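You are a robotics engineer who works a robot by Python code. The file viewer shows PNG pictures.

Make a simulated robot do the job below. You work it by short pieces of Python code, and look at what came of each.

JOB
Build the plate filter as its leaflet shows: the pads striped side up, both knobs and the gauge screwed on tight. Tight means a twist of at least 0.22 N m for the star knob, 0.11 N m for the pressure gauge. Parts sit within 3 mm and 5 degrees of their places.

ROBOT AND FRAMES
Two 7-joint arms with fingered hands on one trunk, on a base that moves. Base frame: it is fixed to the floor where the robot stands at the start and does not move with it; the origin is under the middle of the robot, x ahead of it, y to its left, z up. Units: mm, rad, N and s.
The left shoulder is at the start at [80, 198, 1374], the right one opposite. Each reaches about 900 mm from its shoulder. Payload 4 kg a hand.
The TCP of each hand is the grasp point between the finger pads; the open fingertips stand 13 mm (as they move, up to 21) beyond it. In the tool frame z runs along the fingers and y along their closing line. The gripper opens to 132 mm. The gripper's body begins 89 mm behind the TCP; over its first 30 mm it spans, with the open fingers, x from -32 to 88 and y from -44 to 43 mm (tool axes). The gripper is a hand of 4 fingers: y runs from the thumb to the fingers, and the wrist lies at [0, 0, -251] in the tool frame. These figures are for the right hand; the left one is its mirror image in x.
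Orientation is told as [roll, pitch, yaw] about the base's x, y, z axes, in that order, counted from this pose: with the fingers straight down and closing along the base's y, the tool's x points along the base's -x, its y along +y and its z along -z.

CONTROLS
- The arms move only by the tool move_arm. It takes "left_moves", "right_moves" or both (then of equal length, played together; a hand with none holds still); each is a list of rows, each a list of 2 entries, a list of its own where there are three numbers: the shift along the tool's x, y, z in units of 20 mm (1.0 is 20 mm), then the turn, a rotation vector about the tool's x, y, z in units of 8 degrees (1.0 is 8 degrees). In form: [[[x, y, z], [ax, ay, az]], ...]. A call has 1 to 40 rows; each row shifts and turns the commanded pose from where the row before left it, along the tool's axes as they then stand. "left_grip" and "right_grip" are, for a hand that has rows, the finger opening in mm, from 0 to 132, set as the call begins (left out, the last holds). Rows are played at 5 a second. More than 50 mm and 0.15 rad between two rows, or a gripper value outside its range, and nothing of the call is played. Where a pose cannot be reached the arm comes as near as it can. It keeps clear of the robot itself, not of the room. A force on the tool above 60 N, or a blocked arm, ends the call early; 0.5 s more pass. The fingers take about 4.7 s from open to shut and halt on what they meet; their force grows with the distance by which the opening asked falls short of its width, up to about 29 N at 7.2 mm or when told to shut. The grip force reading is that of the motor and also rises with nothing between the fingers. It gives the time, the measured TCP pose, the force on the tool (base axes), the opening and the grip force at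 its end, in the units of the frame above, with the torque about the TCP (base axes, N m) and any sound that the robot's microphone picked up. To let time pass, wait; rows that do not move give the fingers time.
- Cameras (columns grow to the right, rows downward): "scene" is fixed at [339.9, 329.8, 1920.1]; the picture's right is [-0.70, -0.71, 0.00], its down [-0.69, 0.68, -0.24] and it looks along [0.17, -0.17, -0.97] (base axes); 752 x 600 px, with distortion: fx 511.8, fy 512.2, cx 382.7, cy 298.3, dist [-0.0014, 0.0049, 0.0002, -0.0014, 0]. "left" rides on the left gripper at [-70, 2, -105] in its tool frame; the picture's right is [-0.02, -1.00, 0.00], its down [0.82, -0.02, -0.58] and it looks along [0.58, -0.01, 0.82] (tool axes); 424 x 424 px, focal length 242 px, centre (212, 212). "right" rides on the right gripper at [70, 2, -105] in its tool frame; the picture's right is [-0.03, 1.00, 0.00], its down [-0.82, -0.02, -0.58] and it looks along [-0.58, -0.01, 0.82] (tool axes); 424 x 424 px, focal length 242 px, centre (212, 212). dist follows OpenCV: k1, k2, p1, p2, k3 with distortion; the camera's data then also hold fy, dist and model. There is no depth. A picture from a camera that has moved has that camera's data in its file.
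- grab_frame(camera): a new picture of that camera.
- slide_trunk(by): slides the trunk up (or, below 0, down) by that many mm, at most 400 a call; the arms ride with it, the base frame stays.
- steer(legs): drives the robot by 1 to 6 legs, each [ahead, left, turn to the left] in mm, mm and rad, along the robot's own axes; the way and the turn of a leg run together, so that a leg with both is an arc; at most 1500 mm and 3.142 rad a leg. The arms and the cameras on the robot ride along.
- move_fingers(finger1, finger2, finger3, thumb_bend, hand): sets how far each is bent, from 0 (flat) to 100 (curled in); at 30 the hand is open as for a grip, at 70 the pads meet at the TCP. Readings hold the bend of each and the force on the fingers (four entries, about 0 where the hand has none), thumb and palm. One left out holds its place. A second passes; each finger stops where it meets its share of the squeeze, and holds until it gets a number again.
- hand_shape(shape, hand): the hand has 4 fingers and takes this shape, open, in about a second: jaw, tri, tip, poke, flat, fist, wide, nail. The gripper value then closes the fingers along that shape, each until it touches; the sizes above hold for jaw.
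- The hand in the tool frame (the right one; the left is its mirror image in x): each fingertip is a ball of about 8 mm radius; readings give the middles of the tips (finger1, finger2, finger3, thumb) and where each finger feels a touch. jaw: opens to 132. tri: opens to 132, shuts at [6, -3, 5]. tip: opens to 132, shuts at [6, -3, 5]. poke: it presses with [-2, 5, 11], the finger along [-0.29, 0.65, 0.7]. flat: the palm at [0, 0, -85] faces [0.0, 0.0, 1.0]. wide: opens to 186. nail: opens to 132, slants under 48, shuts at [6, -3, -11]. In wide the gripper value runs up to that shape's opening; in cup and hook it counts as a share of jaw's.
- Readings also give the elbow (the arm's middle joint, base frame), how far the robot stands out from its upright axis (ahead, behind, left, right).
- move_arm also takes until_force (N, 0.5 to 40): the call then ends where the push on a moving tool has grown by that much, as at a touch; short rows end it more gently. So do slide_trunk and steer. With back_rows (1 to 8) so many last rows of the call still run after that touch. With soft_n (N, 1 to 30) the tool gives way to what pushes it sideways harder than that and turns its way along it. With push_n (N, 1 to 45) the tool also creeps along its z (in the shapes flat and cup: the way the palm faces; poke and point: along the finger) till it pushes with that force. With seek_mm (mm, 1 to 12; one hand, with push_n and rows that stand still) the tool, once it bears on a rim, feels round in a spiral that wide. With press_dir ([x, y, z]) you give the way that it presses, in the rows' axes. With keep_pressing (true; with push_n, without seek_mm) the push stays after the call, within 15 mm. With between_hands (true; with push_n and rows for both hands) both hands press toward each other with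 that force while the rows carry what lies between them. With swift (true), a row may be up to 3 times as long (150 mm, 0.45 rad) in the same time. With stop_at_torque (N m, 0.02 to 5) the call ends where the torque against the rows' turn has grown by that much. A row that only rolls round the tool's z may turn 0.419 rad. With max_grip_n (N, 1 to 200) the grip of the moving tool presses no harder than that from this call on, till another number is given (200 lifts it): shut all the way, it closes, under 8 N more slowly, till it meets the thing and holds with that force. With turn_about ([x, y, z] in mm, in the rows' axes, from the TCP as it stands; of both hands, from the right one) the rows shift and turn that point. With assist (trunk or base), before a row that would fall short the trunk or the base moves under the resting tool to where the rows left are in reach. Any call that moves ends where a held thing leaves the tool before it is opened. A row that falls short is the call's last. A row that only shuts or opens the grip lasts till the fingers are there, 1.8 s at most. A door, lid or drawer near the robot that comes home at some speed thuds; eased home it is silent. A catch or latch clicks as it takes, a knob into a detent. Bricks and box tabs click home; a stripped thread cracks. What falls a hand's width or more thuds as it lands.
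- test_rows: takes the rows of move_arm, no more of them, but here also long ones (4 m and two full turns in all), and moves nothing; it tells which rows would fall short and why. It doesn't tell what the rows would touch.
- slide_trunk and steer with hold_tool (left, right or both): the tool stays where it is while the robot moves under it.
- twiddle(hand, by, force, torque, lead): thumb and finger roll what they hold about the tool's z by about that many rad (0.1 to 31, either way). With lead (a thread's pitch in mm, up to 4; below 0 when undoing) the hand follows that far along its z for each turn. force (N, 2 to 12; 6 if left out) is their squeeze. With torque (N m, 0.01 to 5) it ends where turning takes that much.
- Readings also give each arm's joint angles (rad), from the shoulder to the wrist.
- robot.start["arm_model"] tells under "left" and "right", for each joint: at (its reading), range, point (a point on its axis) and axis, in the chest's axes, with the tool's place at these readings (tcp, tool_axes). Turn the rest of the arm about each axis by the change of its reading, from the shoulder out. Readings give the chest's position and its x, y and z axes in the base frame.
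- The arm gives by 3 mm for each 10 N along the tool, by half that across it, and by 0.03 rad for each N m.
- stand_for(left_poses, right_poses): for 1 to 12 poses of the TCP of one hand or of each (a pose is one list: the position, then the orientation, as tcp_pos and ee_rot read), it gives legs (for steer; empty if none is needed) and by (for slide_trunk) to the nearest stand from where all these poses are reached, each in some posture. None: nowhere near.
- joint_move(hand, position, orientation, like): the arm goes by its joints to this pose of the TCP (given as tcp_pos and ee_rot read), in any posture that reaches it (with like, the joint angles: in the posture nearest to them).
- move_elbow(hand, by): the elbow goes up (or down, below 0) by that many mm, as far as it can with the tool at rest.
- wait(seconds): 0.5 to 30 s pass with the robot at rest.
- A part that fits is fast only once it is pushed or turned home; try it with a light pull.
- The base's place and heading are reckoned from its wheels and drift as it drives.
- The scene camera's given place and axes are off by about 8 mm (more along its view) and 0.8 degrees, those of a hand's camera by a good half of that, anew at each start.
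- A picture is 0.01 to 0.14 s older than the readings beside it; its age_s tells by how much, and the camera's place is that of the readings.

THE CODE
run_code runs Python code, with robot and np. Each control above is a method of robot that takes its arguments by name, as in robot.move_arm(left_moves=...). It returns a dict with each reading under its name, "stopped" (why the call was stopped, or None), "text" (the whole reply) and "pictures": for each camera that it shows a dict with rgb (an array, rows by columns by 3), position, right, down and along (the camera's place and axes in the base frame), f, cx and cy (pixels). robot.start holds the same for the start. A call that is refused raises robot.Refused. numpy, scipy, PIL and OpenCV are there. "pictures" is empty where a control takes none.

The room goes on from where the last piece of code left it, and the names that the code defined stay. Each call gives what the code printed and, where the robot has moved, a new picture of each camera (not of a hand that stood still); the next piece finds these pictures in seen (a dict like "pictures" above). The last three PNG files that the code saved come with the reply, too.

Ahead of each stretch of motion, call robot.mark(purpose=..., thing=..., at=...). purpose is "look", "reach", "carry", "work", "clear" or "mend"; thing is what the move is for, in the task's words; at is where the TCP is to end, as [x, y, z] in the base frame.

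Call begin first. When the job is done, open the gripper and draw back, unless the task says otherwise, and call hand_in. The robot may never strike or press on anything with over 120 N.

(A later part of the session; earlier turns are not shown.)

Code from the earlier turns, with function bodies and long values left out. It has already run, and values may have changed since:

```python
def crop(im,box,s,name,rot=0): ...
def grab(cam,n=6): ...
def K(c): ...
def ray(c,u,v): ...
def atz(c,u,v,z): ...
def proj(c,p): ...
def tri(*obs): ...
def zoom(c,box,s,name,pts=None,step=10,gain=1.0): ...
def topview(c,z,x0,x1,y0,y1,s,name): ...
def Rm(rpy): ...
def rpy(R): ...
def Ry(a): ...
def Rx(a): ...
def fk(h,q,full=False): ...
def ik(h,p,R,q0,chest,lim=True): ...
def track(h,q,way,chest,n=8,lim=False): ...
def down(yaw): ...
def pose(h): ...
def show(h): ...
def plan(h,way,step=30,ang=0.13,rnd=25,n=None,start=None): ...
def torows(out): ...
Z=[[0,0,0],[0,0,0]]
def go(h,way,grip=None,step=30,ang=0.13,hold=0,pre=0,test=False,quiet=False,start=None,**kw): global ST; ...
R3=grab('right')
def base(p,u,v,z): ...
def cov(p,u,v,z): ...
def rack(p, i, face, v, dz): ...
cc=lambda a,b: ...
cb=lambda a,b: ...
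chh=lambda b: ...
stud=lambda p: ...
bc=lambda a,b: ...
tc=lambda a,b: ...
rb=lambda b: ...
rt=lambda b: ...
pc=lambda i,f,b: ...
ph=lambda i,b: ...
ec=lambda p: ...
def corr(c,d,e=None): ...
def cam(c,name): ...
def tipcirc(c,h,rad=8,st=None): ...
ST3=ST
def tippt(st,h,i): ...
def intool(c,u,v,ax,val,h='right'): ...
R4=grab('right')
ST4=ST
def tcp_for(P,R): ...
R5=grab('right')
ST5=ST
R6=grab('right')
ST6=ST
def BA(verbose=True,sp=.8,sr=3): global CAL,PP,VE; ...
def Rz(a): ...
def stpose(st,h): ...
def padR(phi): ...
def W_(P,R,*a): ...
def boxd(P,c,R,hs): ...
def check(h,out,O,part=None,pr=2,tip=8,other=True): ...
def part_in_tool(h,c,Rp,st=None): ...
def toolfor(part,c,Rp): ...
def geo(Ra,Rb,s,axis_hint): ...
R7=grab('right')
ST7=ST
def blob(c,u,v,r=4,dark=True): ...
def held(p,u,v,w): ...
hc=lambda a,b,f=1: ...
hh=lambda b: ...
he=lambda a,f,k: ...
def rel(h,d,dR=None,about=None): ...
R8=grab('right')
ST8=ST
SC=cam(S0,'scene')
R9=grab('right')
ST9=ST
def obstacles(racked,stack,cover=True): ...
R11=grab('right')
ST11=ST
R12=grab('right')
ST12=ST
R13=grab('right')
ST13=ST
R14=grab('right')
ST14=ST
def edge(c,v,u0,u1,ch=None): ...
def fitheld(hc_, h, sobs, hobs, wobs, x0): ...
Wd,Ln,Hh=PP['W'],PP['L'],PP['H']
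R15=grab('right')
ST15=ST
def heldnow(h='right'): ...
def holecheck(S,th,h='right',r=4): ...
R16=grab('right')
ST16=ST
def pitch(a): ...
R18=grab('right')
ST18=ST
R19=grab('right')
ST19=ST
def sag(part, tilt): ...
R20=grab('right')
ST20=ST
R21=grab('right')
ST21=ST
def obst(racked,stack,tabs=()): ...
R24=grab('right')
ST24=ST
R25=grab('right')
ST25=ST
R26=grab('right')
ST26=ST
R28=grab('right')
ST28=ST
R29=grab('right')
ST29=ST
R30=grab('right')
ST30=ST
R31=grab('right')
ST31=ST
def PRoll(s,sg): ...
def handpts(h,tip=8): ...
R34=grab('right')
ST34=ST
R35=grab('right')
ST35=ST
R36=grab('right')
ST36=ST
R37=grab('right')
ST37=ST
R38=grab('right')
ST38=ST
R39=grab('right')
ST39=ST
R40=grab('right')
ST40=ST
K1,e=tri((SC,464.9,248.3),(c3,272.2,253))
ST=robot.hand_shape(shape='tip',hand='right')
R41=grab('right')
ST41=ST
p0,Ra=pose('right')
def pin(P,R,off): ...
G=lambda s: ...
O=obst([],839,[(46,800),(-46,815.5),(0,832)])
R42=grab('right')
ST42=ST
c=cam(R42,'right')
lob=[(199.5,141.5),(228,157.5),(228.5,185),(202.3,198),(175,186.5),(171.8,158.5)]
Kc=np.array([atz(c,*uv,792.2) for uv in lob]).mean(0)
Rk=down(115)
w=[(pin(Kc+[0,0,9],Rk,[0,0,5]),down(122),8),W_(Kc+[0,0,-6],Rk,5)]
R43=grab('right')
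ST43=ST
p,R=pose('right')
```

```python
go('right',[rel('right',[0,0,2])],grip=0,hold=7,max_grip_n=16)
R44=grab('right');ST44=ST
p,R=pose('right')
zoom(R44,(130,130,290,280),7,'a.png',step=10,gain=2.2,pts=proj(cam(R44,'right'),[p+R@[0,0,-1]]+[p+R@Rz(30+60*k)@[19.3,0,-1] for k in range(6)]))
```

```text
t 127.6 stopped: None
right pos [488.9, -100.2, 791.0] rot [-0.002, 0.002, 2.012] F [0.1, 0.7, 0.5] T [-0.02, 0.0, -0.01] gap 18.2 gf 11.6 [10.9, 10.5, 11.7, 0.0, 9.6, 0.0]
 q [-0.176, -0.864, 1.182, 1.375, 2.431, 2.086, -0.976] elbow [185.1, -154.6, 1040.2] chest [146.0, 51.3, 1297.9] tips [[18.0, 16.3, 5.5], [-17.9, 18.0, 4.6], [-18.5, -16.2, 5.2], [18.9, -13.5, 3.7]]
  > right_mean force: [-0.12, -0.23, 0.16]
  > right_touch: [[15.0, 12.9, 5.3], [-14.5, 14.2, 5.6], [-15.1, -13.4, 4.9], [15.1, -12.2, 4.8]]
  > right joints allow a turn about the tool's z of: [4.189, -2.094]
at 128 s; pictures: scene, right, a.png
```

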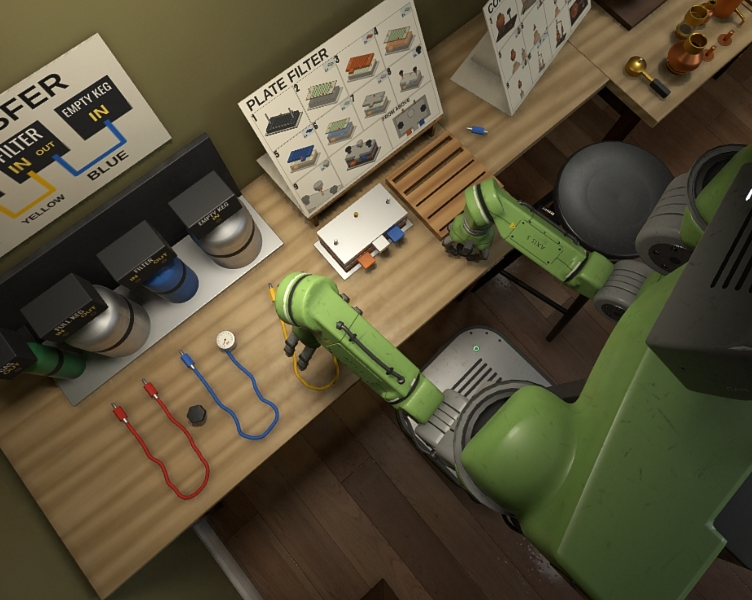

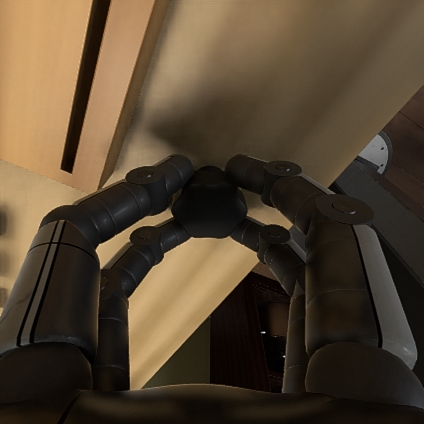

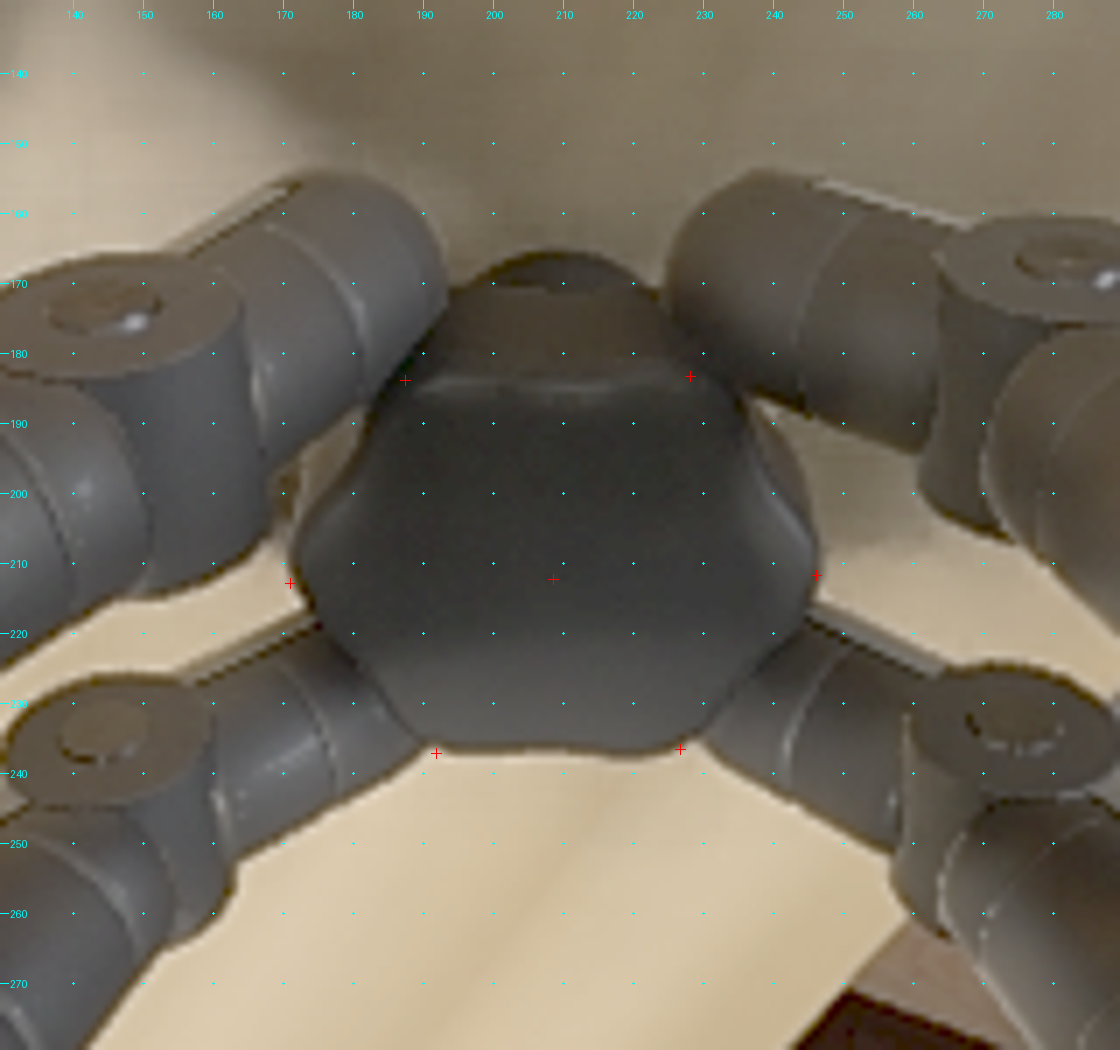

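```python
p0,Ra=pose('right')
Rr=down(200);RR=rt(-1)(PP)
G=lambda s:geo(Ra,Rr,s,np.array([0,0,1.]))
w=[(p0+[0,0,22],Ra,11),((520,-90,868),G(.25)),((600,-64,925),G(.62)),((668,-44,930),G(.95)),(RR+[0,0,60],Rr,12)]
check('right',plan('right',w),O,tip=17)
go('right',w,test=True)
robot.mark(purpose='carry',thing='right star knob',at=(RR+[0,0,30]).tolist())
```

```text
0 [ 489. -100.  791.]  hand:knob -6 [-0.17 -0.86  1.18  1.37  2.43  2.09 -0.98] 0.0
1 [ 489. -100.  802.]  hand:knob -4 [-0.17 -0.88  1.21  1.38  2.41  2.12 -1.  ] 0.0
2 [ 491. -100.  814.]  hand:knob 8 [-0.17 -0.89  1.25  1.38  2.39  2.16 -1.05] 0.0
3 [499. -97. 831.]  hand:knob 25 [-0.18 -0.89  1.32  1.34  2.35  2.22 -1.17] 0.0
4 [509. -93. 849.]  hand:knob 43 [-0.18 -0.89  1.4   1.29  2.32  2.27 -1.32] 0.0
5 [522. -89. 867.]  hand:knob 61 [-0.19 -0.87  1.48  1.22  2.29  2.32 -1.48] 0.0
6 [539. -84. 881.]  hand:stack 73 [-0.19 -0.82  1.54  1.12  2.27  2.35 -1.62] 0.0
7 [557. -78. 894.]  hand:stack 67 [-0.2  -0.74  1.59  1.02  2.25  2.38 -1.76] 0.0
8 [575. -72. 907.]  hand:stack 65 [-0.21 -0.66  1.63  0.9   2.23  2.4  -1.89] 0.0
9 [594. -66. 920.]  hand:stack 70 [-0.21 -0.56  1.65  0.79  2.22  2.41 -2.02] 0.0
10 [612. -61. 926.]  hand:rod-1 71 [-0.22 -0.46  1.64  0.7   2.23  2.41 -2.14] 0.0
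11 [629. -55. 927.]  hand:rod-1 64 [-0.22 -0.35  1.61  0.62  2.24  2.39 -2.25] 0.0
12 [647. -50. 928.]  hand:rod-1 60 [-0.22 -0.25  1.56  0.54  2.26  2.36 -2.35] 0.0
13 [663. -45. 929.]  hand:rod-1 59 [-0.22 -0.15  1.51  0.48  2.28  2.33 -2.45] 0.0
14 [675. -42. 925.]  hand:rod-1 55 [-0.23 -0.08  1.46  0.45  2.3   2.3  -2.49] 0.0
15 [684. -39. 918.]  hand:rod-1 51 [-0.23 -0.03  1.41  0.43  2.32  2.27 -2.51] 0.0
15 every row is in reach
right fingertips at the last pose, as now bent (base frame): [[706.0, -50.0, 912.0], [673.0, -63.0, 912.0], [661.0, -31.0, 912.0], [697.0, -21.0, 913.0]]
at 128 s; pictures: scene
```

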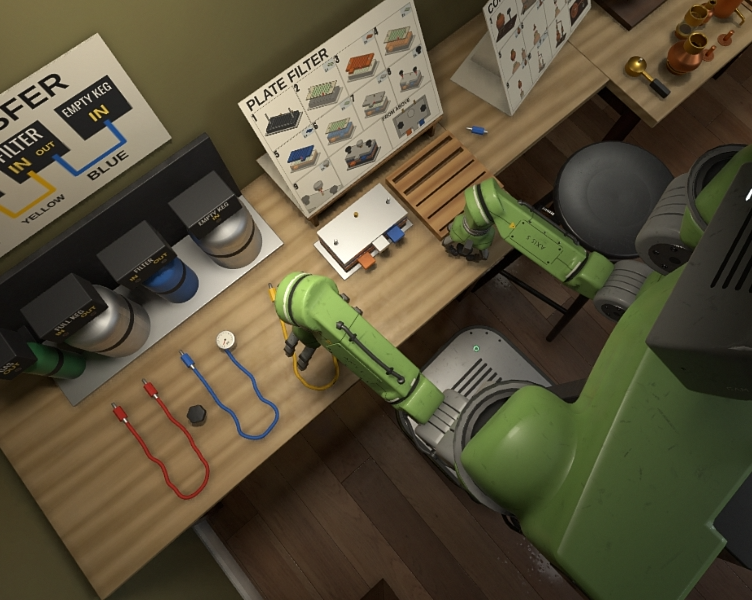

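```python
w=[(p0+[0,0,22],Ra,11),((520,-90,865),G(.25)),((600,-64,915),G(.62)),((668,-44,918),G(.95)),(RR+[0,0,50],Rr,12)]
go('right',w,hold=1)
R45=grab('right');S45=grab('scene',12);ST45=ST
zt=838.5
cpts=[RR]+[base(PP,a*Wd,b*Ln,zt) for a in(1,-1) for b in(1,-1)]+[base(PP,0,-Hh,zt)]
zoom(R45,(0,0,424,424),3,'a.png',step=20,gain=1.7,pts=proj(cam(R45,'right'),cpts))
zoom(S45,(345,150,425,230),12,'b.png',gain=1.7,pts=proj(SC,[RR,RR+[0,0,20],RR+[0,0,51]]))
```

```text
t 131.3 stopped: None
right pos [684.4, -39.0, 906.1] rot [0.0, 0.003, -2.799] F [1.1, -0.6, -0.6] T [0.03, -0.05, 0.0] gap 18.2 gf 16.2 [14.0, 16.1, 16.6, 0.0, 16.0, 0.1]
 q [-0.232, -0.044, 1.379, 0.461, 2.335, 2.248, -2.489] elbow [384.5, -109.0, 1124.9] chest [148.1, 51.6, 1297.5] tips [[18.1, 16.1, 4.4], [-18.2, 18.4, 3.2], [-18.5, -16.2, 5.2], [18.9, -13.5, 3.7]]
  > right_touch: [[15.6, 13.0, 4.8], [-14.4, 13.1, 5.0], [-15.1, -12.6, 5.4], [15.1, -11.0, 5.0]]
  > right joints allow a turn about the tool's z of: [5.934, -0.524]
at 131 s; pictures: scene, right, a.png, b.png
```

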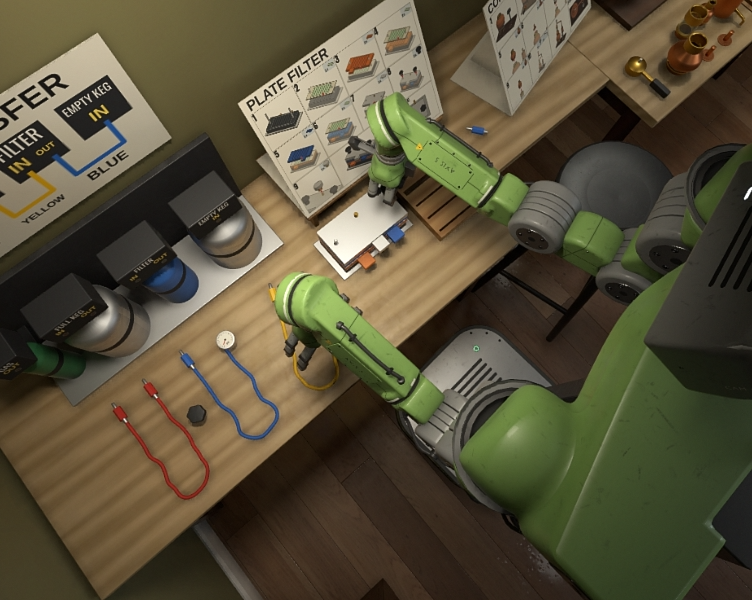

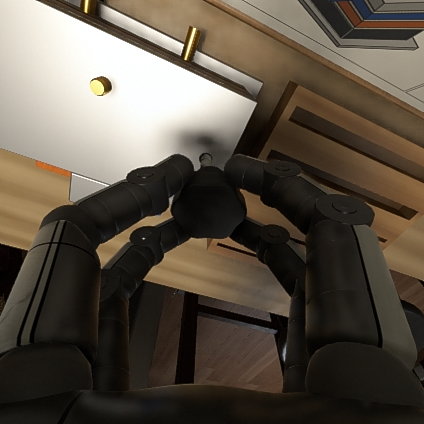

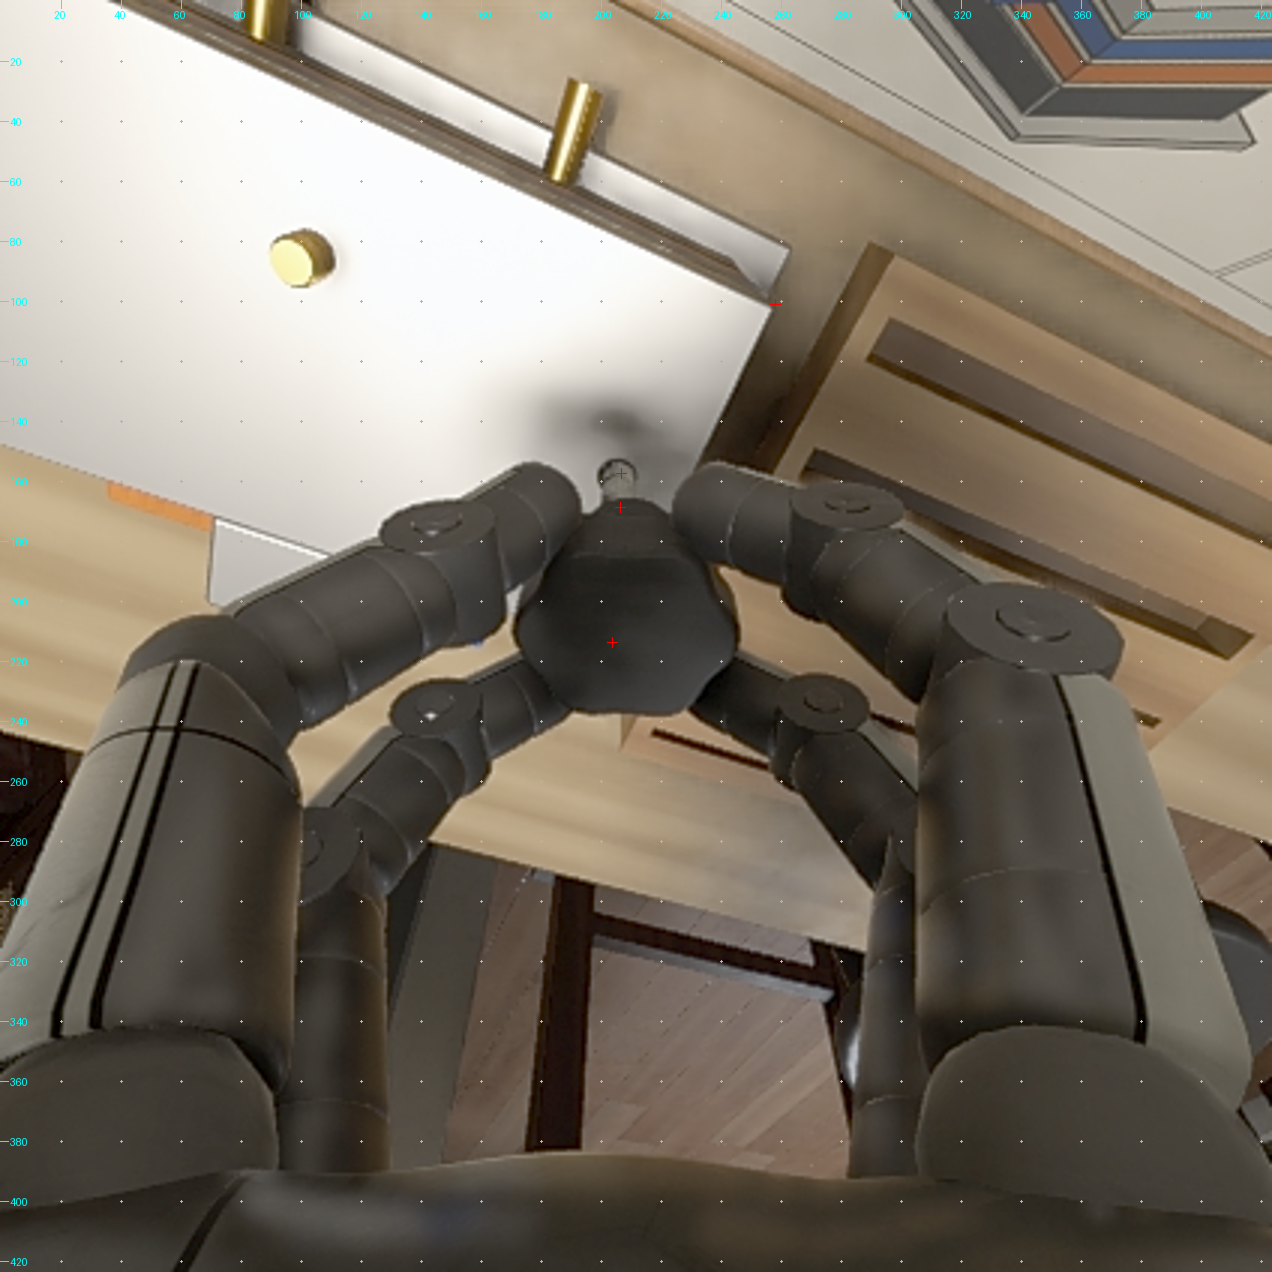

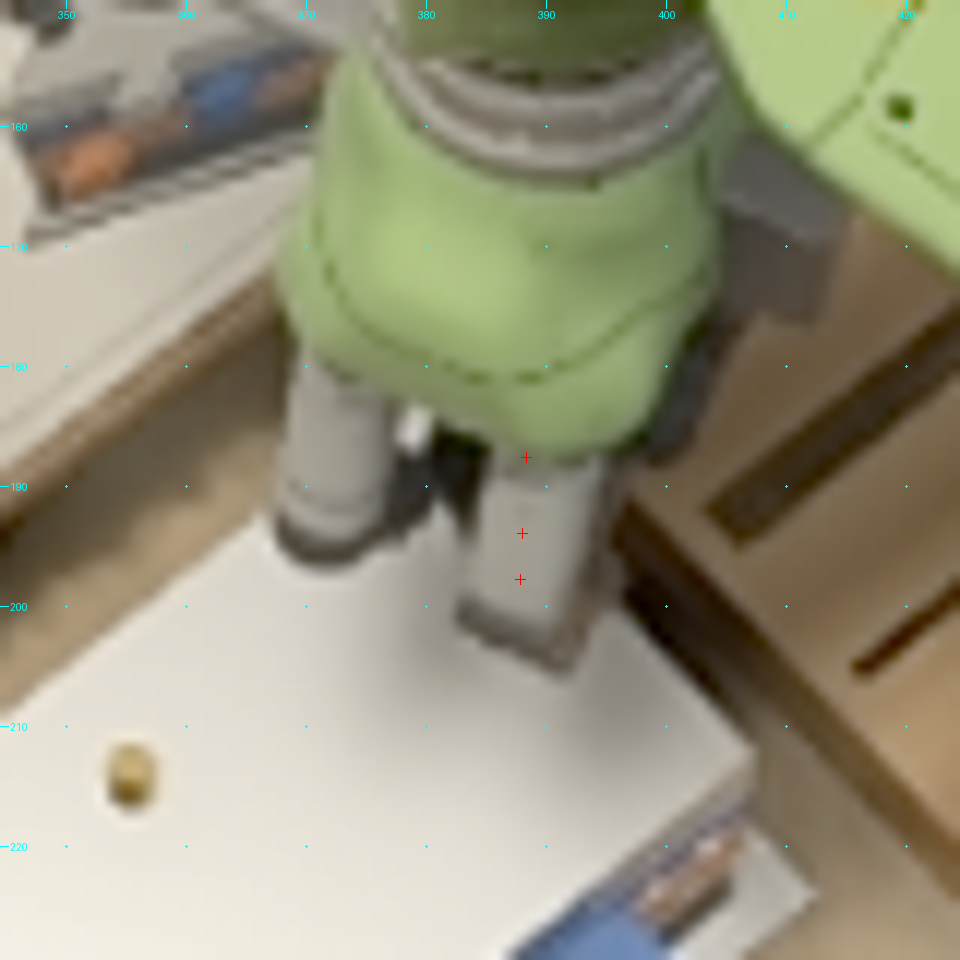

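```python
# camera model in the tool frame (nominal mount plus fitted error)
def toolcam(h):
    cs={'right':[(R3,ST3),(R4,ST4),(R5,ST5),(R6,ST6),(R7,ST7),(R8,ST8),(R9,ST9),(R11,ST11),(R12,ST12),(R13,ST13),(R14,ST14),(R15,ST15),(R16,ST16),(R18,ST18),(R19,ST19),(R20,ST20),(R21,ST21),(R24,ST24),(R25,ST25),(R26,ST26),(R28,ST28),(R29,ST29),(R30,ST30),(R31,ST31),(R34,ST34),(R35,ST35),(R36,ST36),(R37,ST37),(R38,ST38),(R39,ST39),(R40,ST40),(R41,ST41),(R42,ST42),(R43,ST43),(R44,ST44),(R45,ST45)],'left':LV}[h]
    Ps=[];Ms=[]
    for c,st in cs:
        p,R=stpose(st,h);Ps.append(R.T@(c['position']-p));Ms.append(R.T@np.array([c['right'],c['down'],c['along']]).T)
    print(np.mean(Ps,0),np.std(Ps,0))
    c=dict(c);c['position']=np.array([70 if h=='right' else -70,2,-105.]);c['right'],c['down'],c['along']=np.mean(Ms,0).T
    return corr(c,CAL[h])
LV=[]
TC=toolcam('right');print(TC['position'])
def circ(c,r,n=24): return [np.array(c)+[r*np.cos(a),r*np.sin(a),0] for a in np.linspace(0,2*np.pi,n,endpoint=False)]
zoom(R45,(165,140,255,245),12,'a.png',step=5,gain=2.2,pts=proj(TC,circ([0,0,30],11)+[Rz(30+60*k)@[19.3,0,-1] for k in range(6)]+circ([0,0,67.6],4,12)))
def intool2(c,P):  # a world point in tool axes, by the picture's own camera pose
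    c=cam(c,'right');M=np.array([c['right'],c['down'],c['along']]).T;Mt=np.array([TC['right'],TC['down'],TC['along']]).T
    return TC['position']+Mt@M.T@(P-c['position'])
print(intool2(R45,RR),intool2(R45,base(PP,0,-Hh,zt)))
c=cam(R45,'right');print(atz(c,205.3,158.3,zt)-base(PP,0,-Hh,zt),atz(c,257,101.7,zt)-base(PP,Wd,-Ln,zt),atz(c,96.7,86.7,zt+11.1)-base(PP,21.9,0,zt+11.1),atz(c,263.3,82,765.6)-tc(1,-1)(PP))
```

```text
[  69.85    0.58 -104.39] [1.03 1.46 1.37]
[  70.46    3.8  -104.51]
[-1.15 -0.75 48.21] [-1.2  -0.78 67.9 ]
[-1.09  0.76  0.  ] [-0.66  0.43  0.  ] [-1.12  1.25  0.  ] [-1.4  -0.02 -0.02]
at 131 s; pictures: a.png
```

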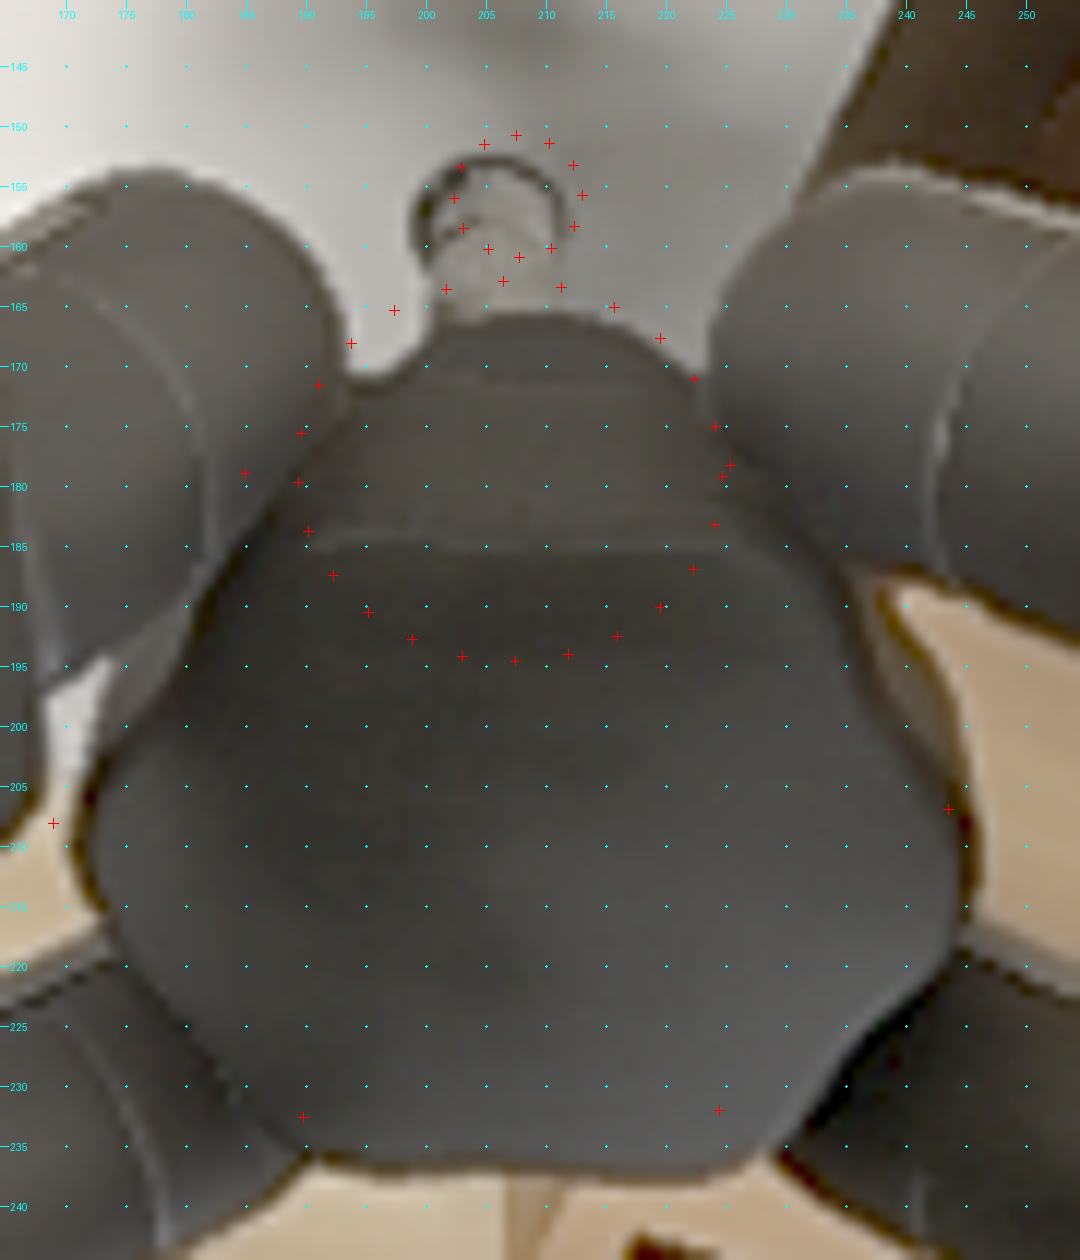

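```python
p,R=pose('right');d=R@[-1.5,-2.4,0]
go('right',[rel('right',d+[0,0,-12])+(5,),rel('right',d+[0,0,-34])+(2.5,)],until_force=2.5)
R46=grab('right');ST46=ST
zoom(R46,(0,0,424,424),3,'a.png',step=20,gain=1.7,pts=proj(cam(R46,'right'),cpts+[base(PP,21.9,0,zt+11.1),tc(1,-1)(PP)]))
```

```text
t 133.6 stopped: stopped in row 9 (right hand): the force on the tool changed by as much as was asked; the commanded pose now lies on the row's line, as far along as the tool got
right pos [681.0, -37.7, 887.0] rot [0.001, 0.002, -2.791] F [1.6, -0.8, -0.6] T [0.02, -0.05, 0.01] gap 18.3 gf 15.4 [15.0, 16.1, 17.1, 0.0, 16.8, 0.0]
 q [-0.237, -0.066, 1.339, 0.492, 2.368, 2.196, -2.459] elbow [381.0, -109.9, 1112.7] chest [148.4, 51.6, 1297.4] tips [[18.1, 16.1, 4.4], [-18.2, 18.4, 3.2], [-18.5, -16.2, 5.2], [18.9, -13.5, 3.7]]
  > right_touch: [[15.0, 12.6, 3.9], [-15.3, 14.7, 4.7], [-15.4, -13.0, 5.2], [14.9, -12.1, 4.9]]
  > right joints allow a turn about the tool's z of: [5.934, -0.698]
  > stopped in row 9 (right hand): the force on the tool changed by as much as was asked; the commanded pose now lies on the row's line, as far along as the tool got
at 134 s; pictures: scene, right, a.png
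```

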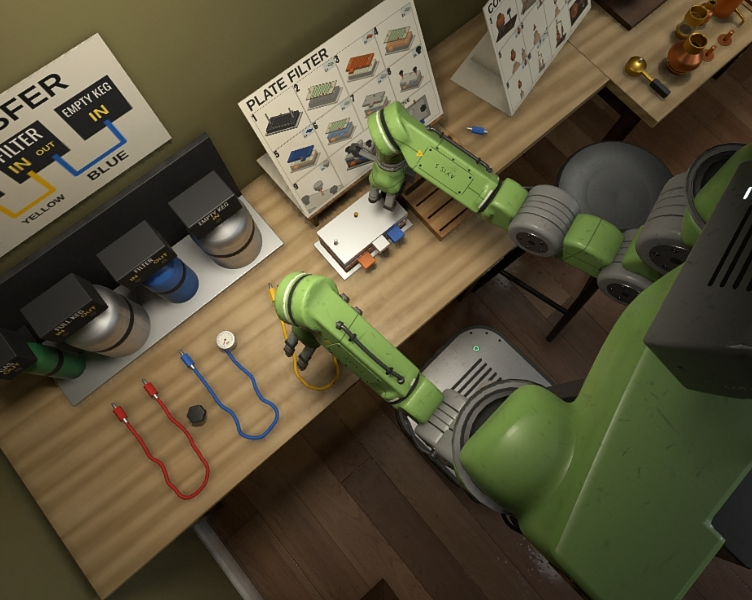

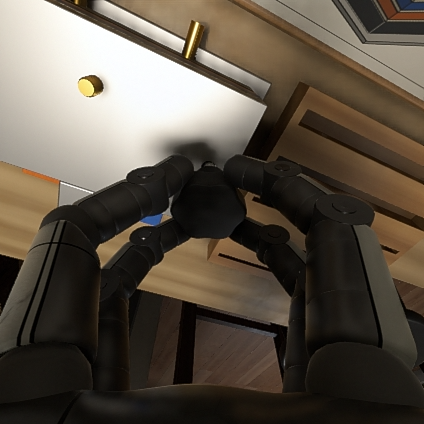

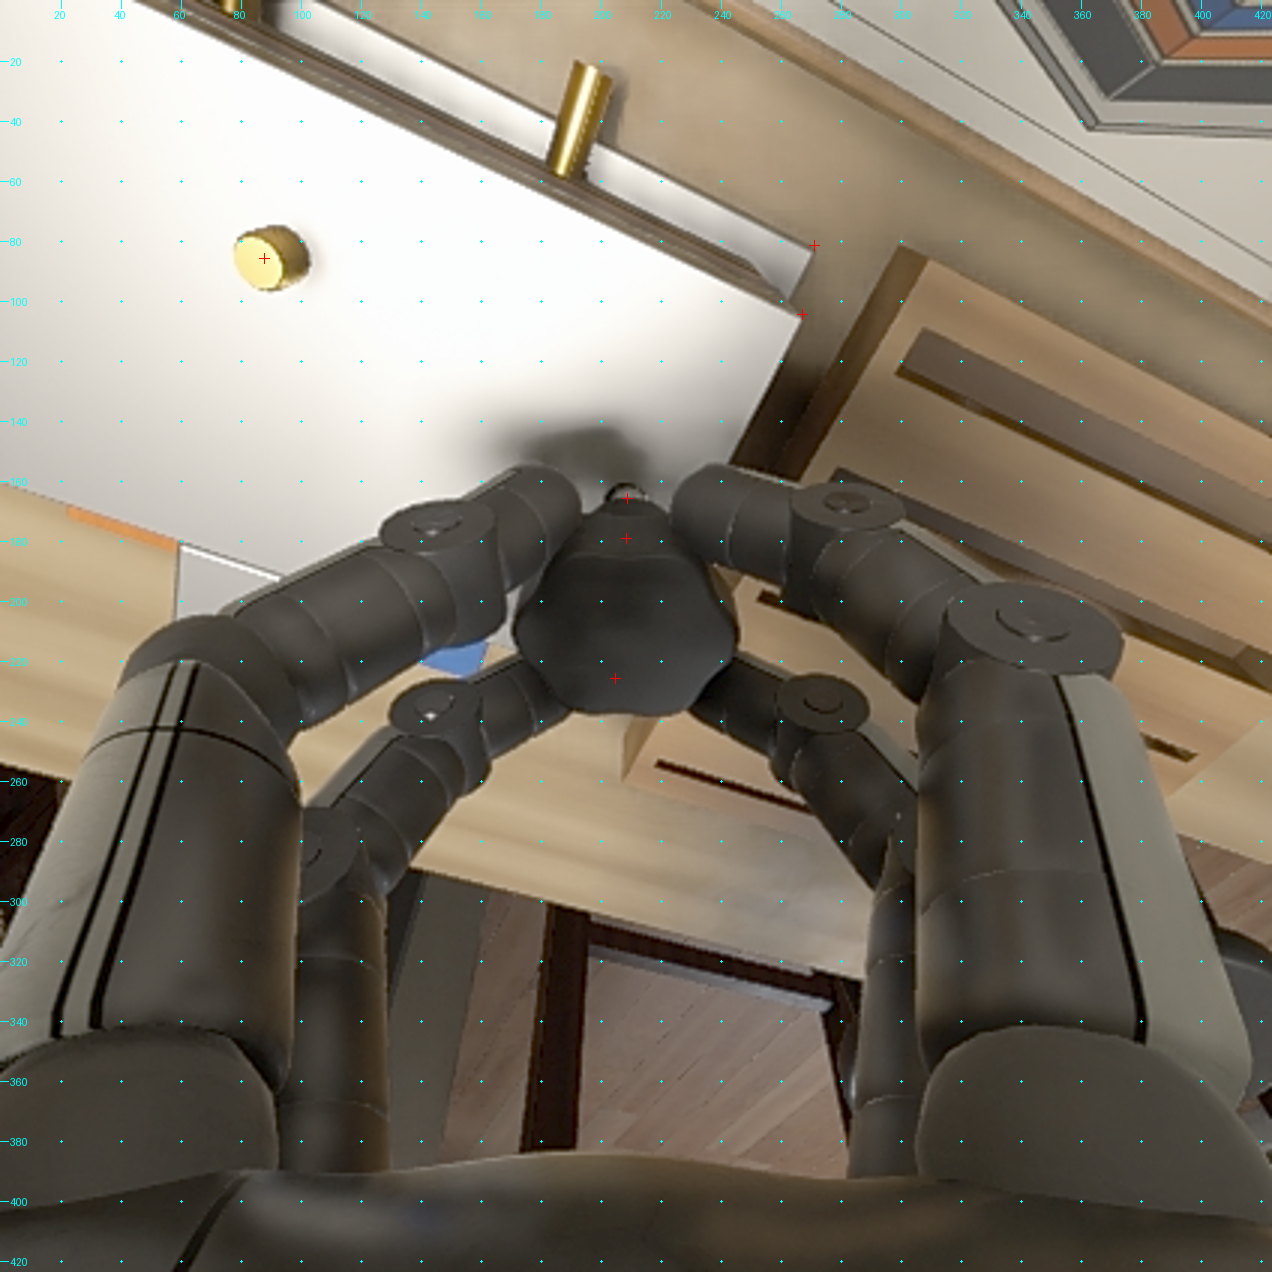

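```python
def turn(h,a,per=0.3,hold=0,**kw):
    global ST
    n=int(np.ceil(abs(a)/per-1e-6));rows=[[[0,0,0],[0,0,float(np.degrees(a/n)/8)]]]*n+[Z]*hold
    g=kw.pop('grip',None);A={h+'_moves':rows}
    if g is not None: A[h+'_grip']=g
    ST=robot.move_arm(**A,**kw);show(h)
robot.mark(purpose='work',thing='right star knob',at=[682,-38,868])
turn('right',5.3,per=0.27,push_n=4,soft_n=4,stop_at_torque=0.18)
R47=grab('right');ST47=ST
zoom(R47,(0,0,424,424),3,'a.png',step=20,gain=1.7,pts=proj(cam(R47,'right'),cpts+[base(PP,21.9,0,zt+11.1),tc(1,-1)(PP)]))
```

```text
t 138.2 stopped: None
right pos [681.8, -36.4, 873.6] rot [-0.002, 0.001, -1.812] F [1.0, 1.1, 4.2] T [0.0, 0.04, 0.05] gap 18.3 gf 16.1 [15.9, 17.1, 19.1, 0.0, 18.2, 0.0]
 q [-0.237, 0.279, 0.382, 1.358, 1.976, 2.719, 2.452] elbow [398.2, -106.6, 1025.8] chest [147.7, 51.7, 1297.1] tips [[18.1, 16.1, 4.4], [-18.2, 18.4, 3.2], [-18.5, -16.2, 5.2], [18.9, -13.5, 3.7]]
  > right_touch: [[15.5, 13.0, 5.1], [-14.9, 14.1, 4.8], [-14.8, -11.8, 5.2], [14.5, -11.4, 4.8]]
  > right joints allow a turn about the tool's z of: [0.698, -5.934]
at 138 s; pictures: scene, right, a.png
```

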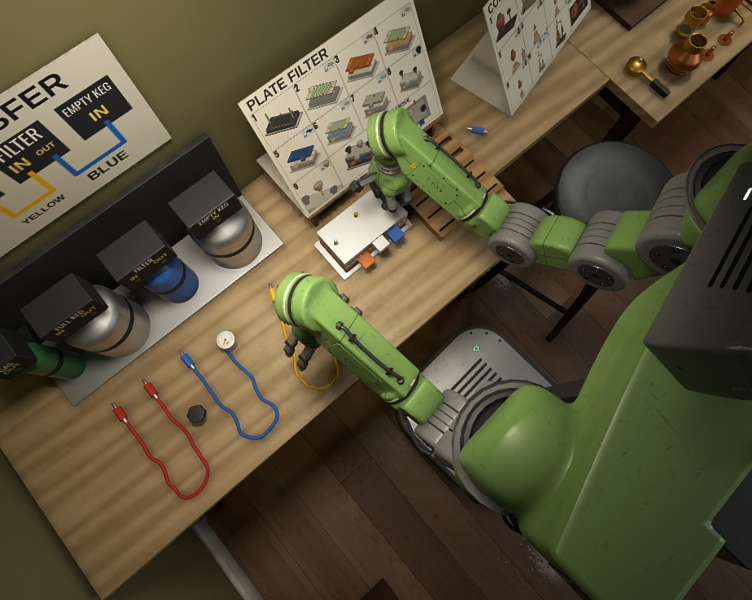

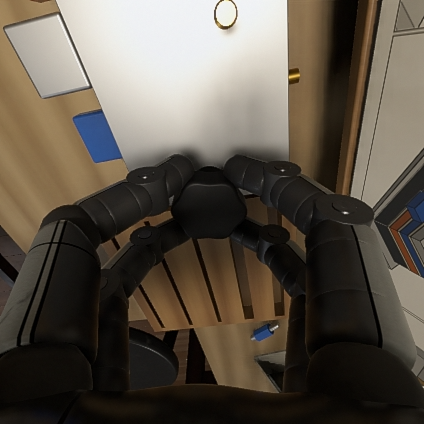

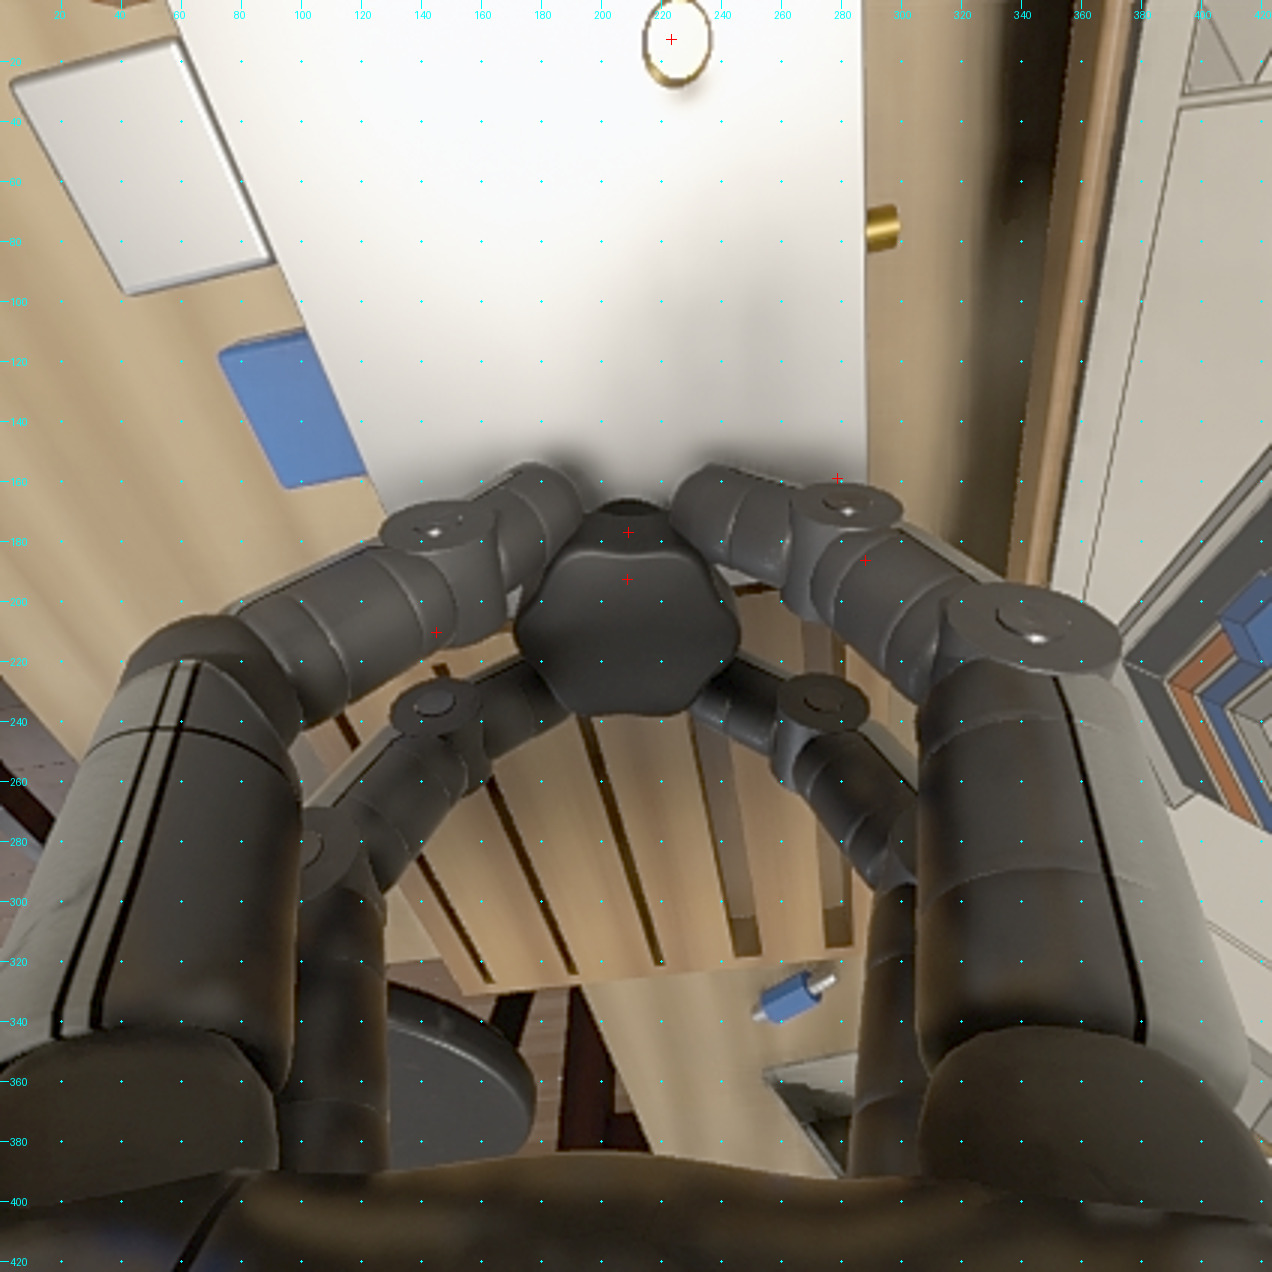

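```python
def rewind(h,a,op=36,gn=6.5,dz=0):
    global ST
    n=int(np.ceil(a/0.41));rows=[Z]*2+[[[0,0,0],[0,0,float(-np.degrees(a/n)/8)]]]*n
    rows[1]=[[0,0,-dz/20],[0,0,0]]
    ST=robot.move_arm(**{h+'_moves':rows,h+'_grip':op});show(h)
rewind('right',5.4)
R48=grab('right');ST48=ST
zoom(R48,(130,130,290,280),6,'a.png',step=10,gain=2,pts=proj(TC,circ([-.5,.9,28.5],10)+[Rz(30+60*k)@[19,0,0]+[0,.9,-3.5] for k in range(6)]))
```

```text
t 143.1 stopped: None
right pos [682.6, -38.2, 871.7] rot [-0.003, 0.001, -2.689] F [1.3, -0.6, -0.2] T [0.03, 0.0, -0.02] gap 37.3 gf 0.1 [0.1, 0.1, 0.0, 0.1, 0.0, 0.0]
 q [-0.234, -0.044, 1.22, 0.586, 2.368, 2.197, -2.566] elbow [381.5, -111.2, 1102.8] chest [146.7, 49.5, 1299.6] tips [[18.3, 25.5, 5.7], [-16.9, 25.8, 5.1], [-17.8, -26.0, 5.4], [17.6, -26.4, 4.9]]
  > right joints allow a turn about the tool's z of: [5.934, -0.524]
at 143 s; pictures: scene, right, a.png
```

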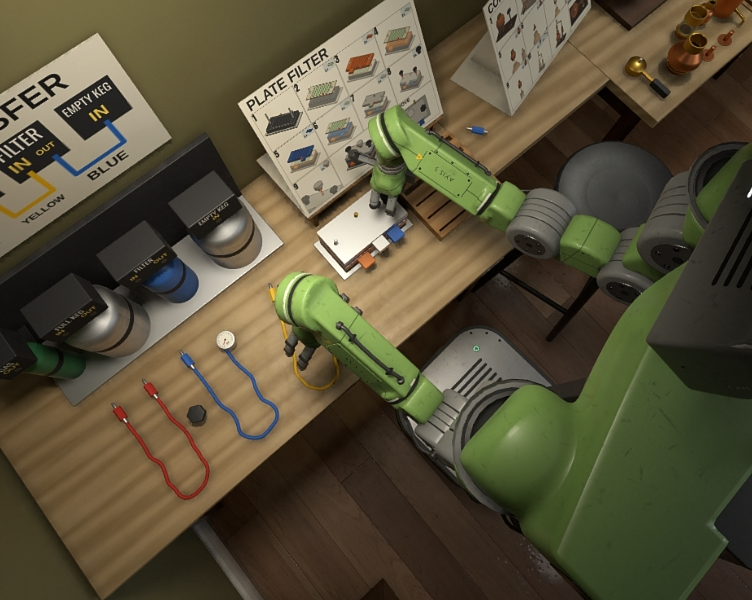

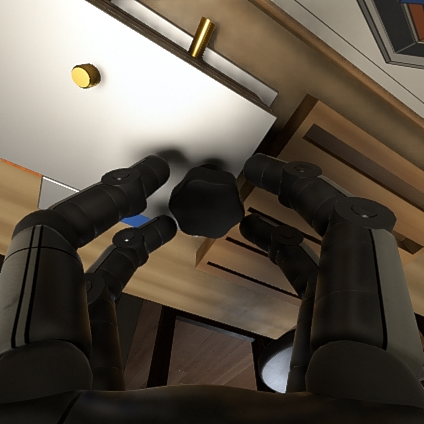

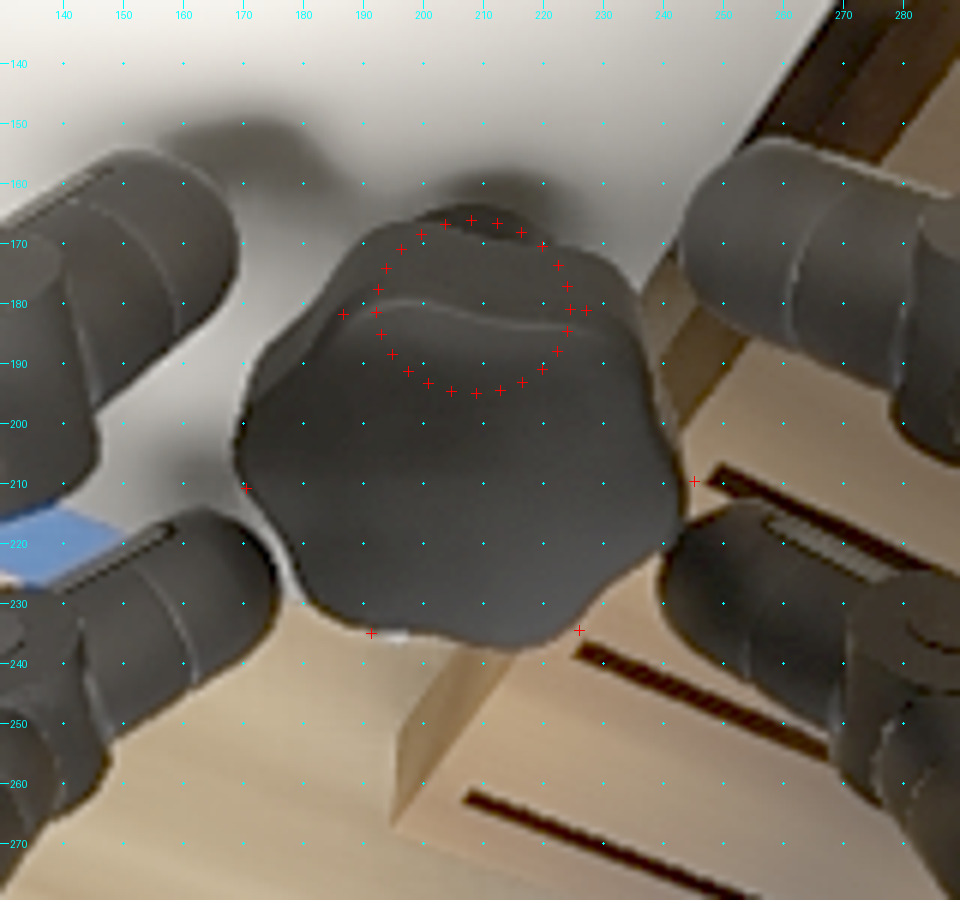

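```python
go('right',None,grip=0,hold=6,max_grip_n=8)
turn('right',5.4,per=0.22,push_n=2,soft_n=4,stop_at_torque=0.15)
R49=grab('right');ST49=ST
zoom(R49,(130,130,290,280),5,'a.png',step=10,gain=2,pts=proj(TC,circ([-.5,.9,28.5],10)+[Rz(30+60*k)@[19,0,0]+[0,.9,-3.5] for k in range(6)]))
```

```text
t 145.3 stopped: None
right pos [681.7, -37.4, 873.3] rot [-0.001, -0.001, -2.691] F [-0.5, 0.2, 0.1] T [0.01, -0.05, 0.01] gap 21.8 gf 5.2 [3.9, 4.1, 4.1, 0.0, 4.4, 0.1]
 q [-0.234, -0.044, 1.222, 0.585, 2.365, 2.203, -2.566] elbow [381.5, -111.2, 1102.8] chest [146.9, 49.6, 1299.4] tips [[17.5, 18.7, 5.7], [-17.6, 16.6, 4.4], [-18.0, -17.6, 5.2], [18.5, -17.9, 5.4]]
  > right_mean force: [-0.3, 0.35, 0.04]
  > right_touch: [[14.4, 14.1, 4.9], [-13.9, 12.9, 5.3], [-13.6, -12.5, 5.0], [14.8, -14.0, 4.7]]
  > right joints allow a turn about the tool's z of: [5.934, -0.524]
t 150.8 stopped: None
right pos [682.1, -38.5, 870.3] rot [0.002, -0.001, -1.817] F [1.8, -1.0, 3.2] T [-0.03, -0.07, 0.07] gap 22.1 gf 8.6 [7.7, 7.1, 7.1, 0.1, 6.8, 0.1]
 q [-0.236, 0.298, 0.326, 1.391, 1.991, 2.698, 2.473] elbow [397.3, -105.3, 1023.4] chest [147.0, 49.5, 1299.5] tips [[17.9, 17.3, 3.8], [-17.6, 16.6, 4.4], [-17.7, -15.7, 5.4], [19.4, -17.8, 3.6]]
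  > right_touch: [[13.8, 14.5, 4.6], [-15.3, 13.5, 4.9], [-13.8, -11.9, 5.4], [15.2, -14.0, 5.0]]
  > right joints allow a turn about the tool's z of: [0.524, -5.934]
at 151 s; pictures: scene, right, a.png
```

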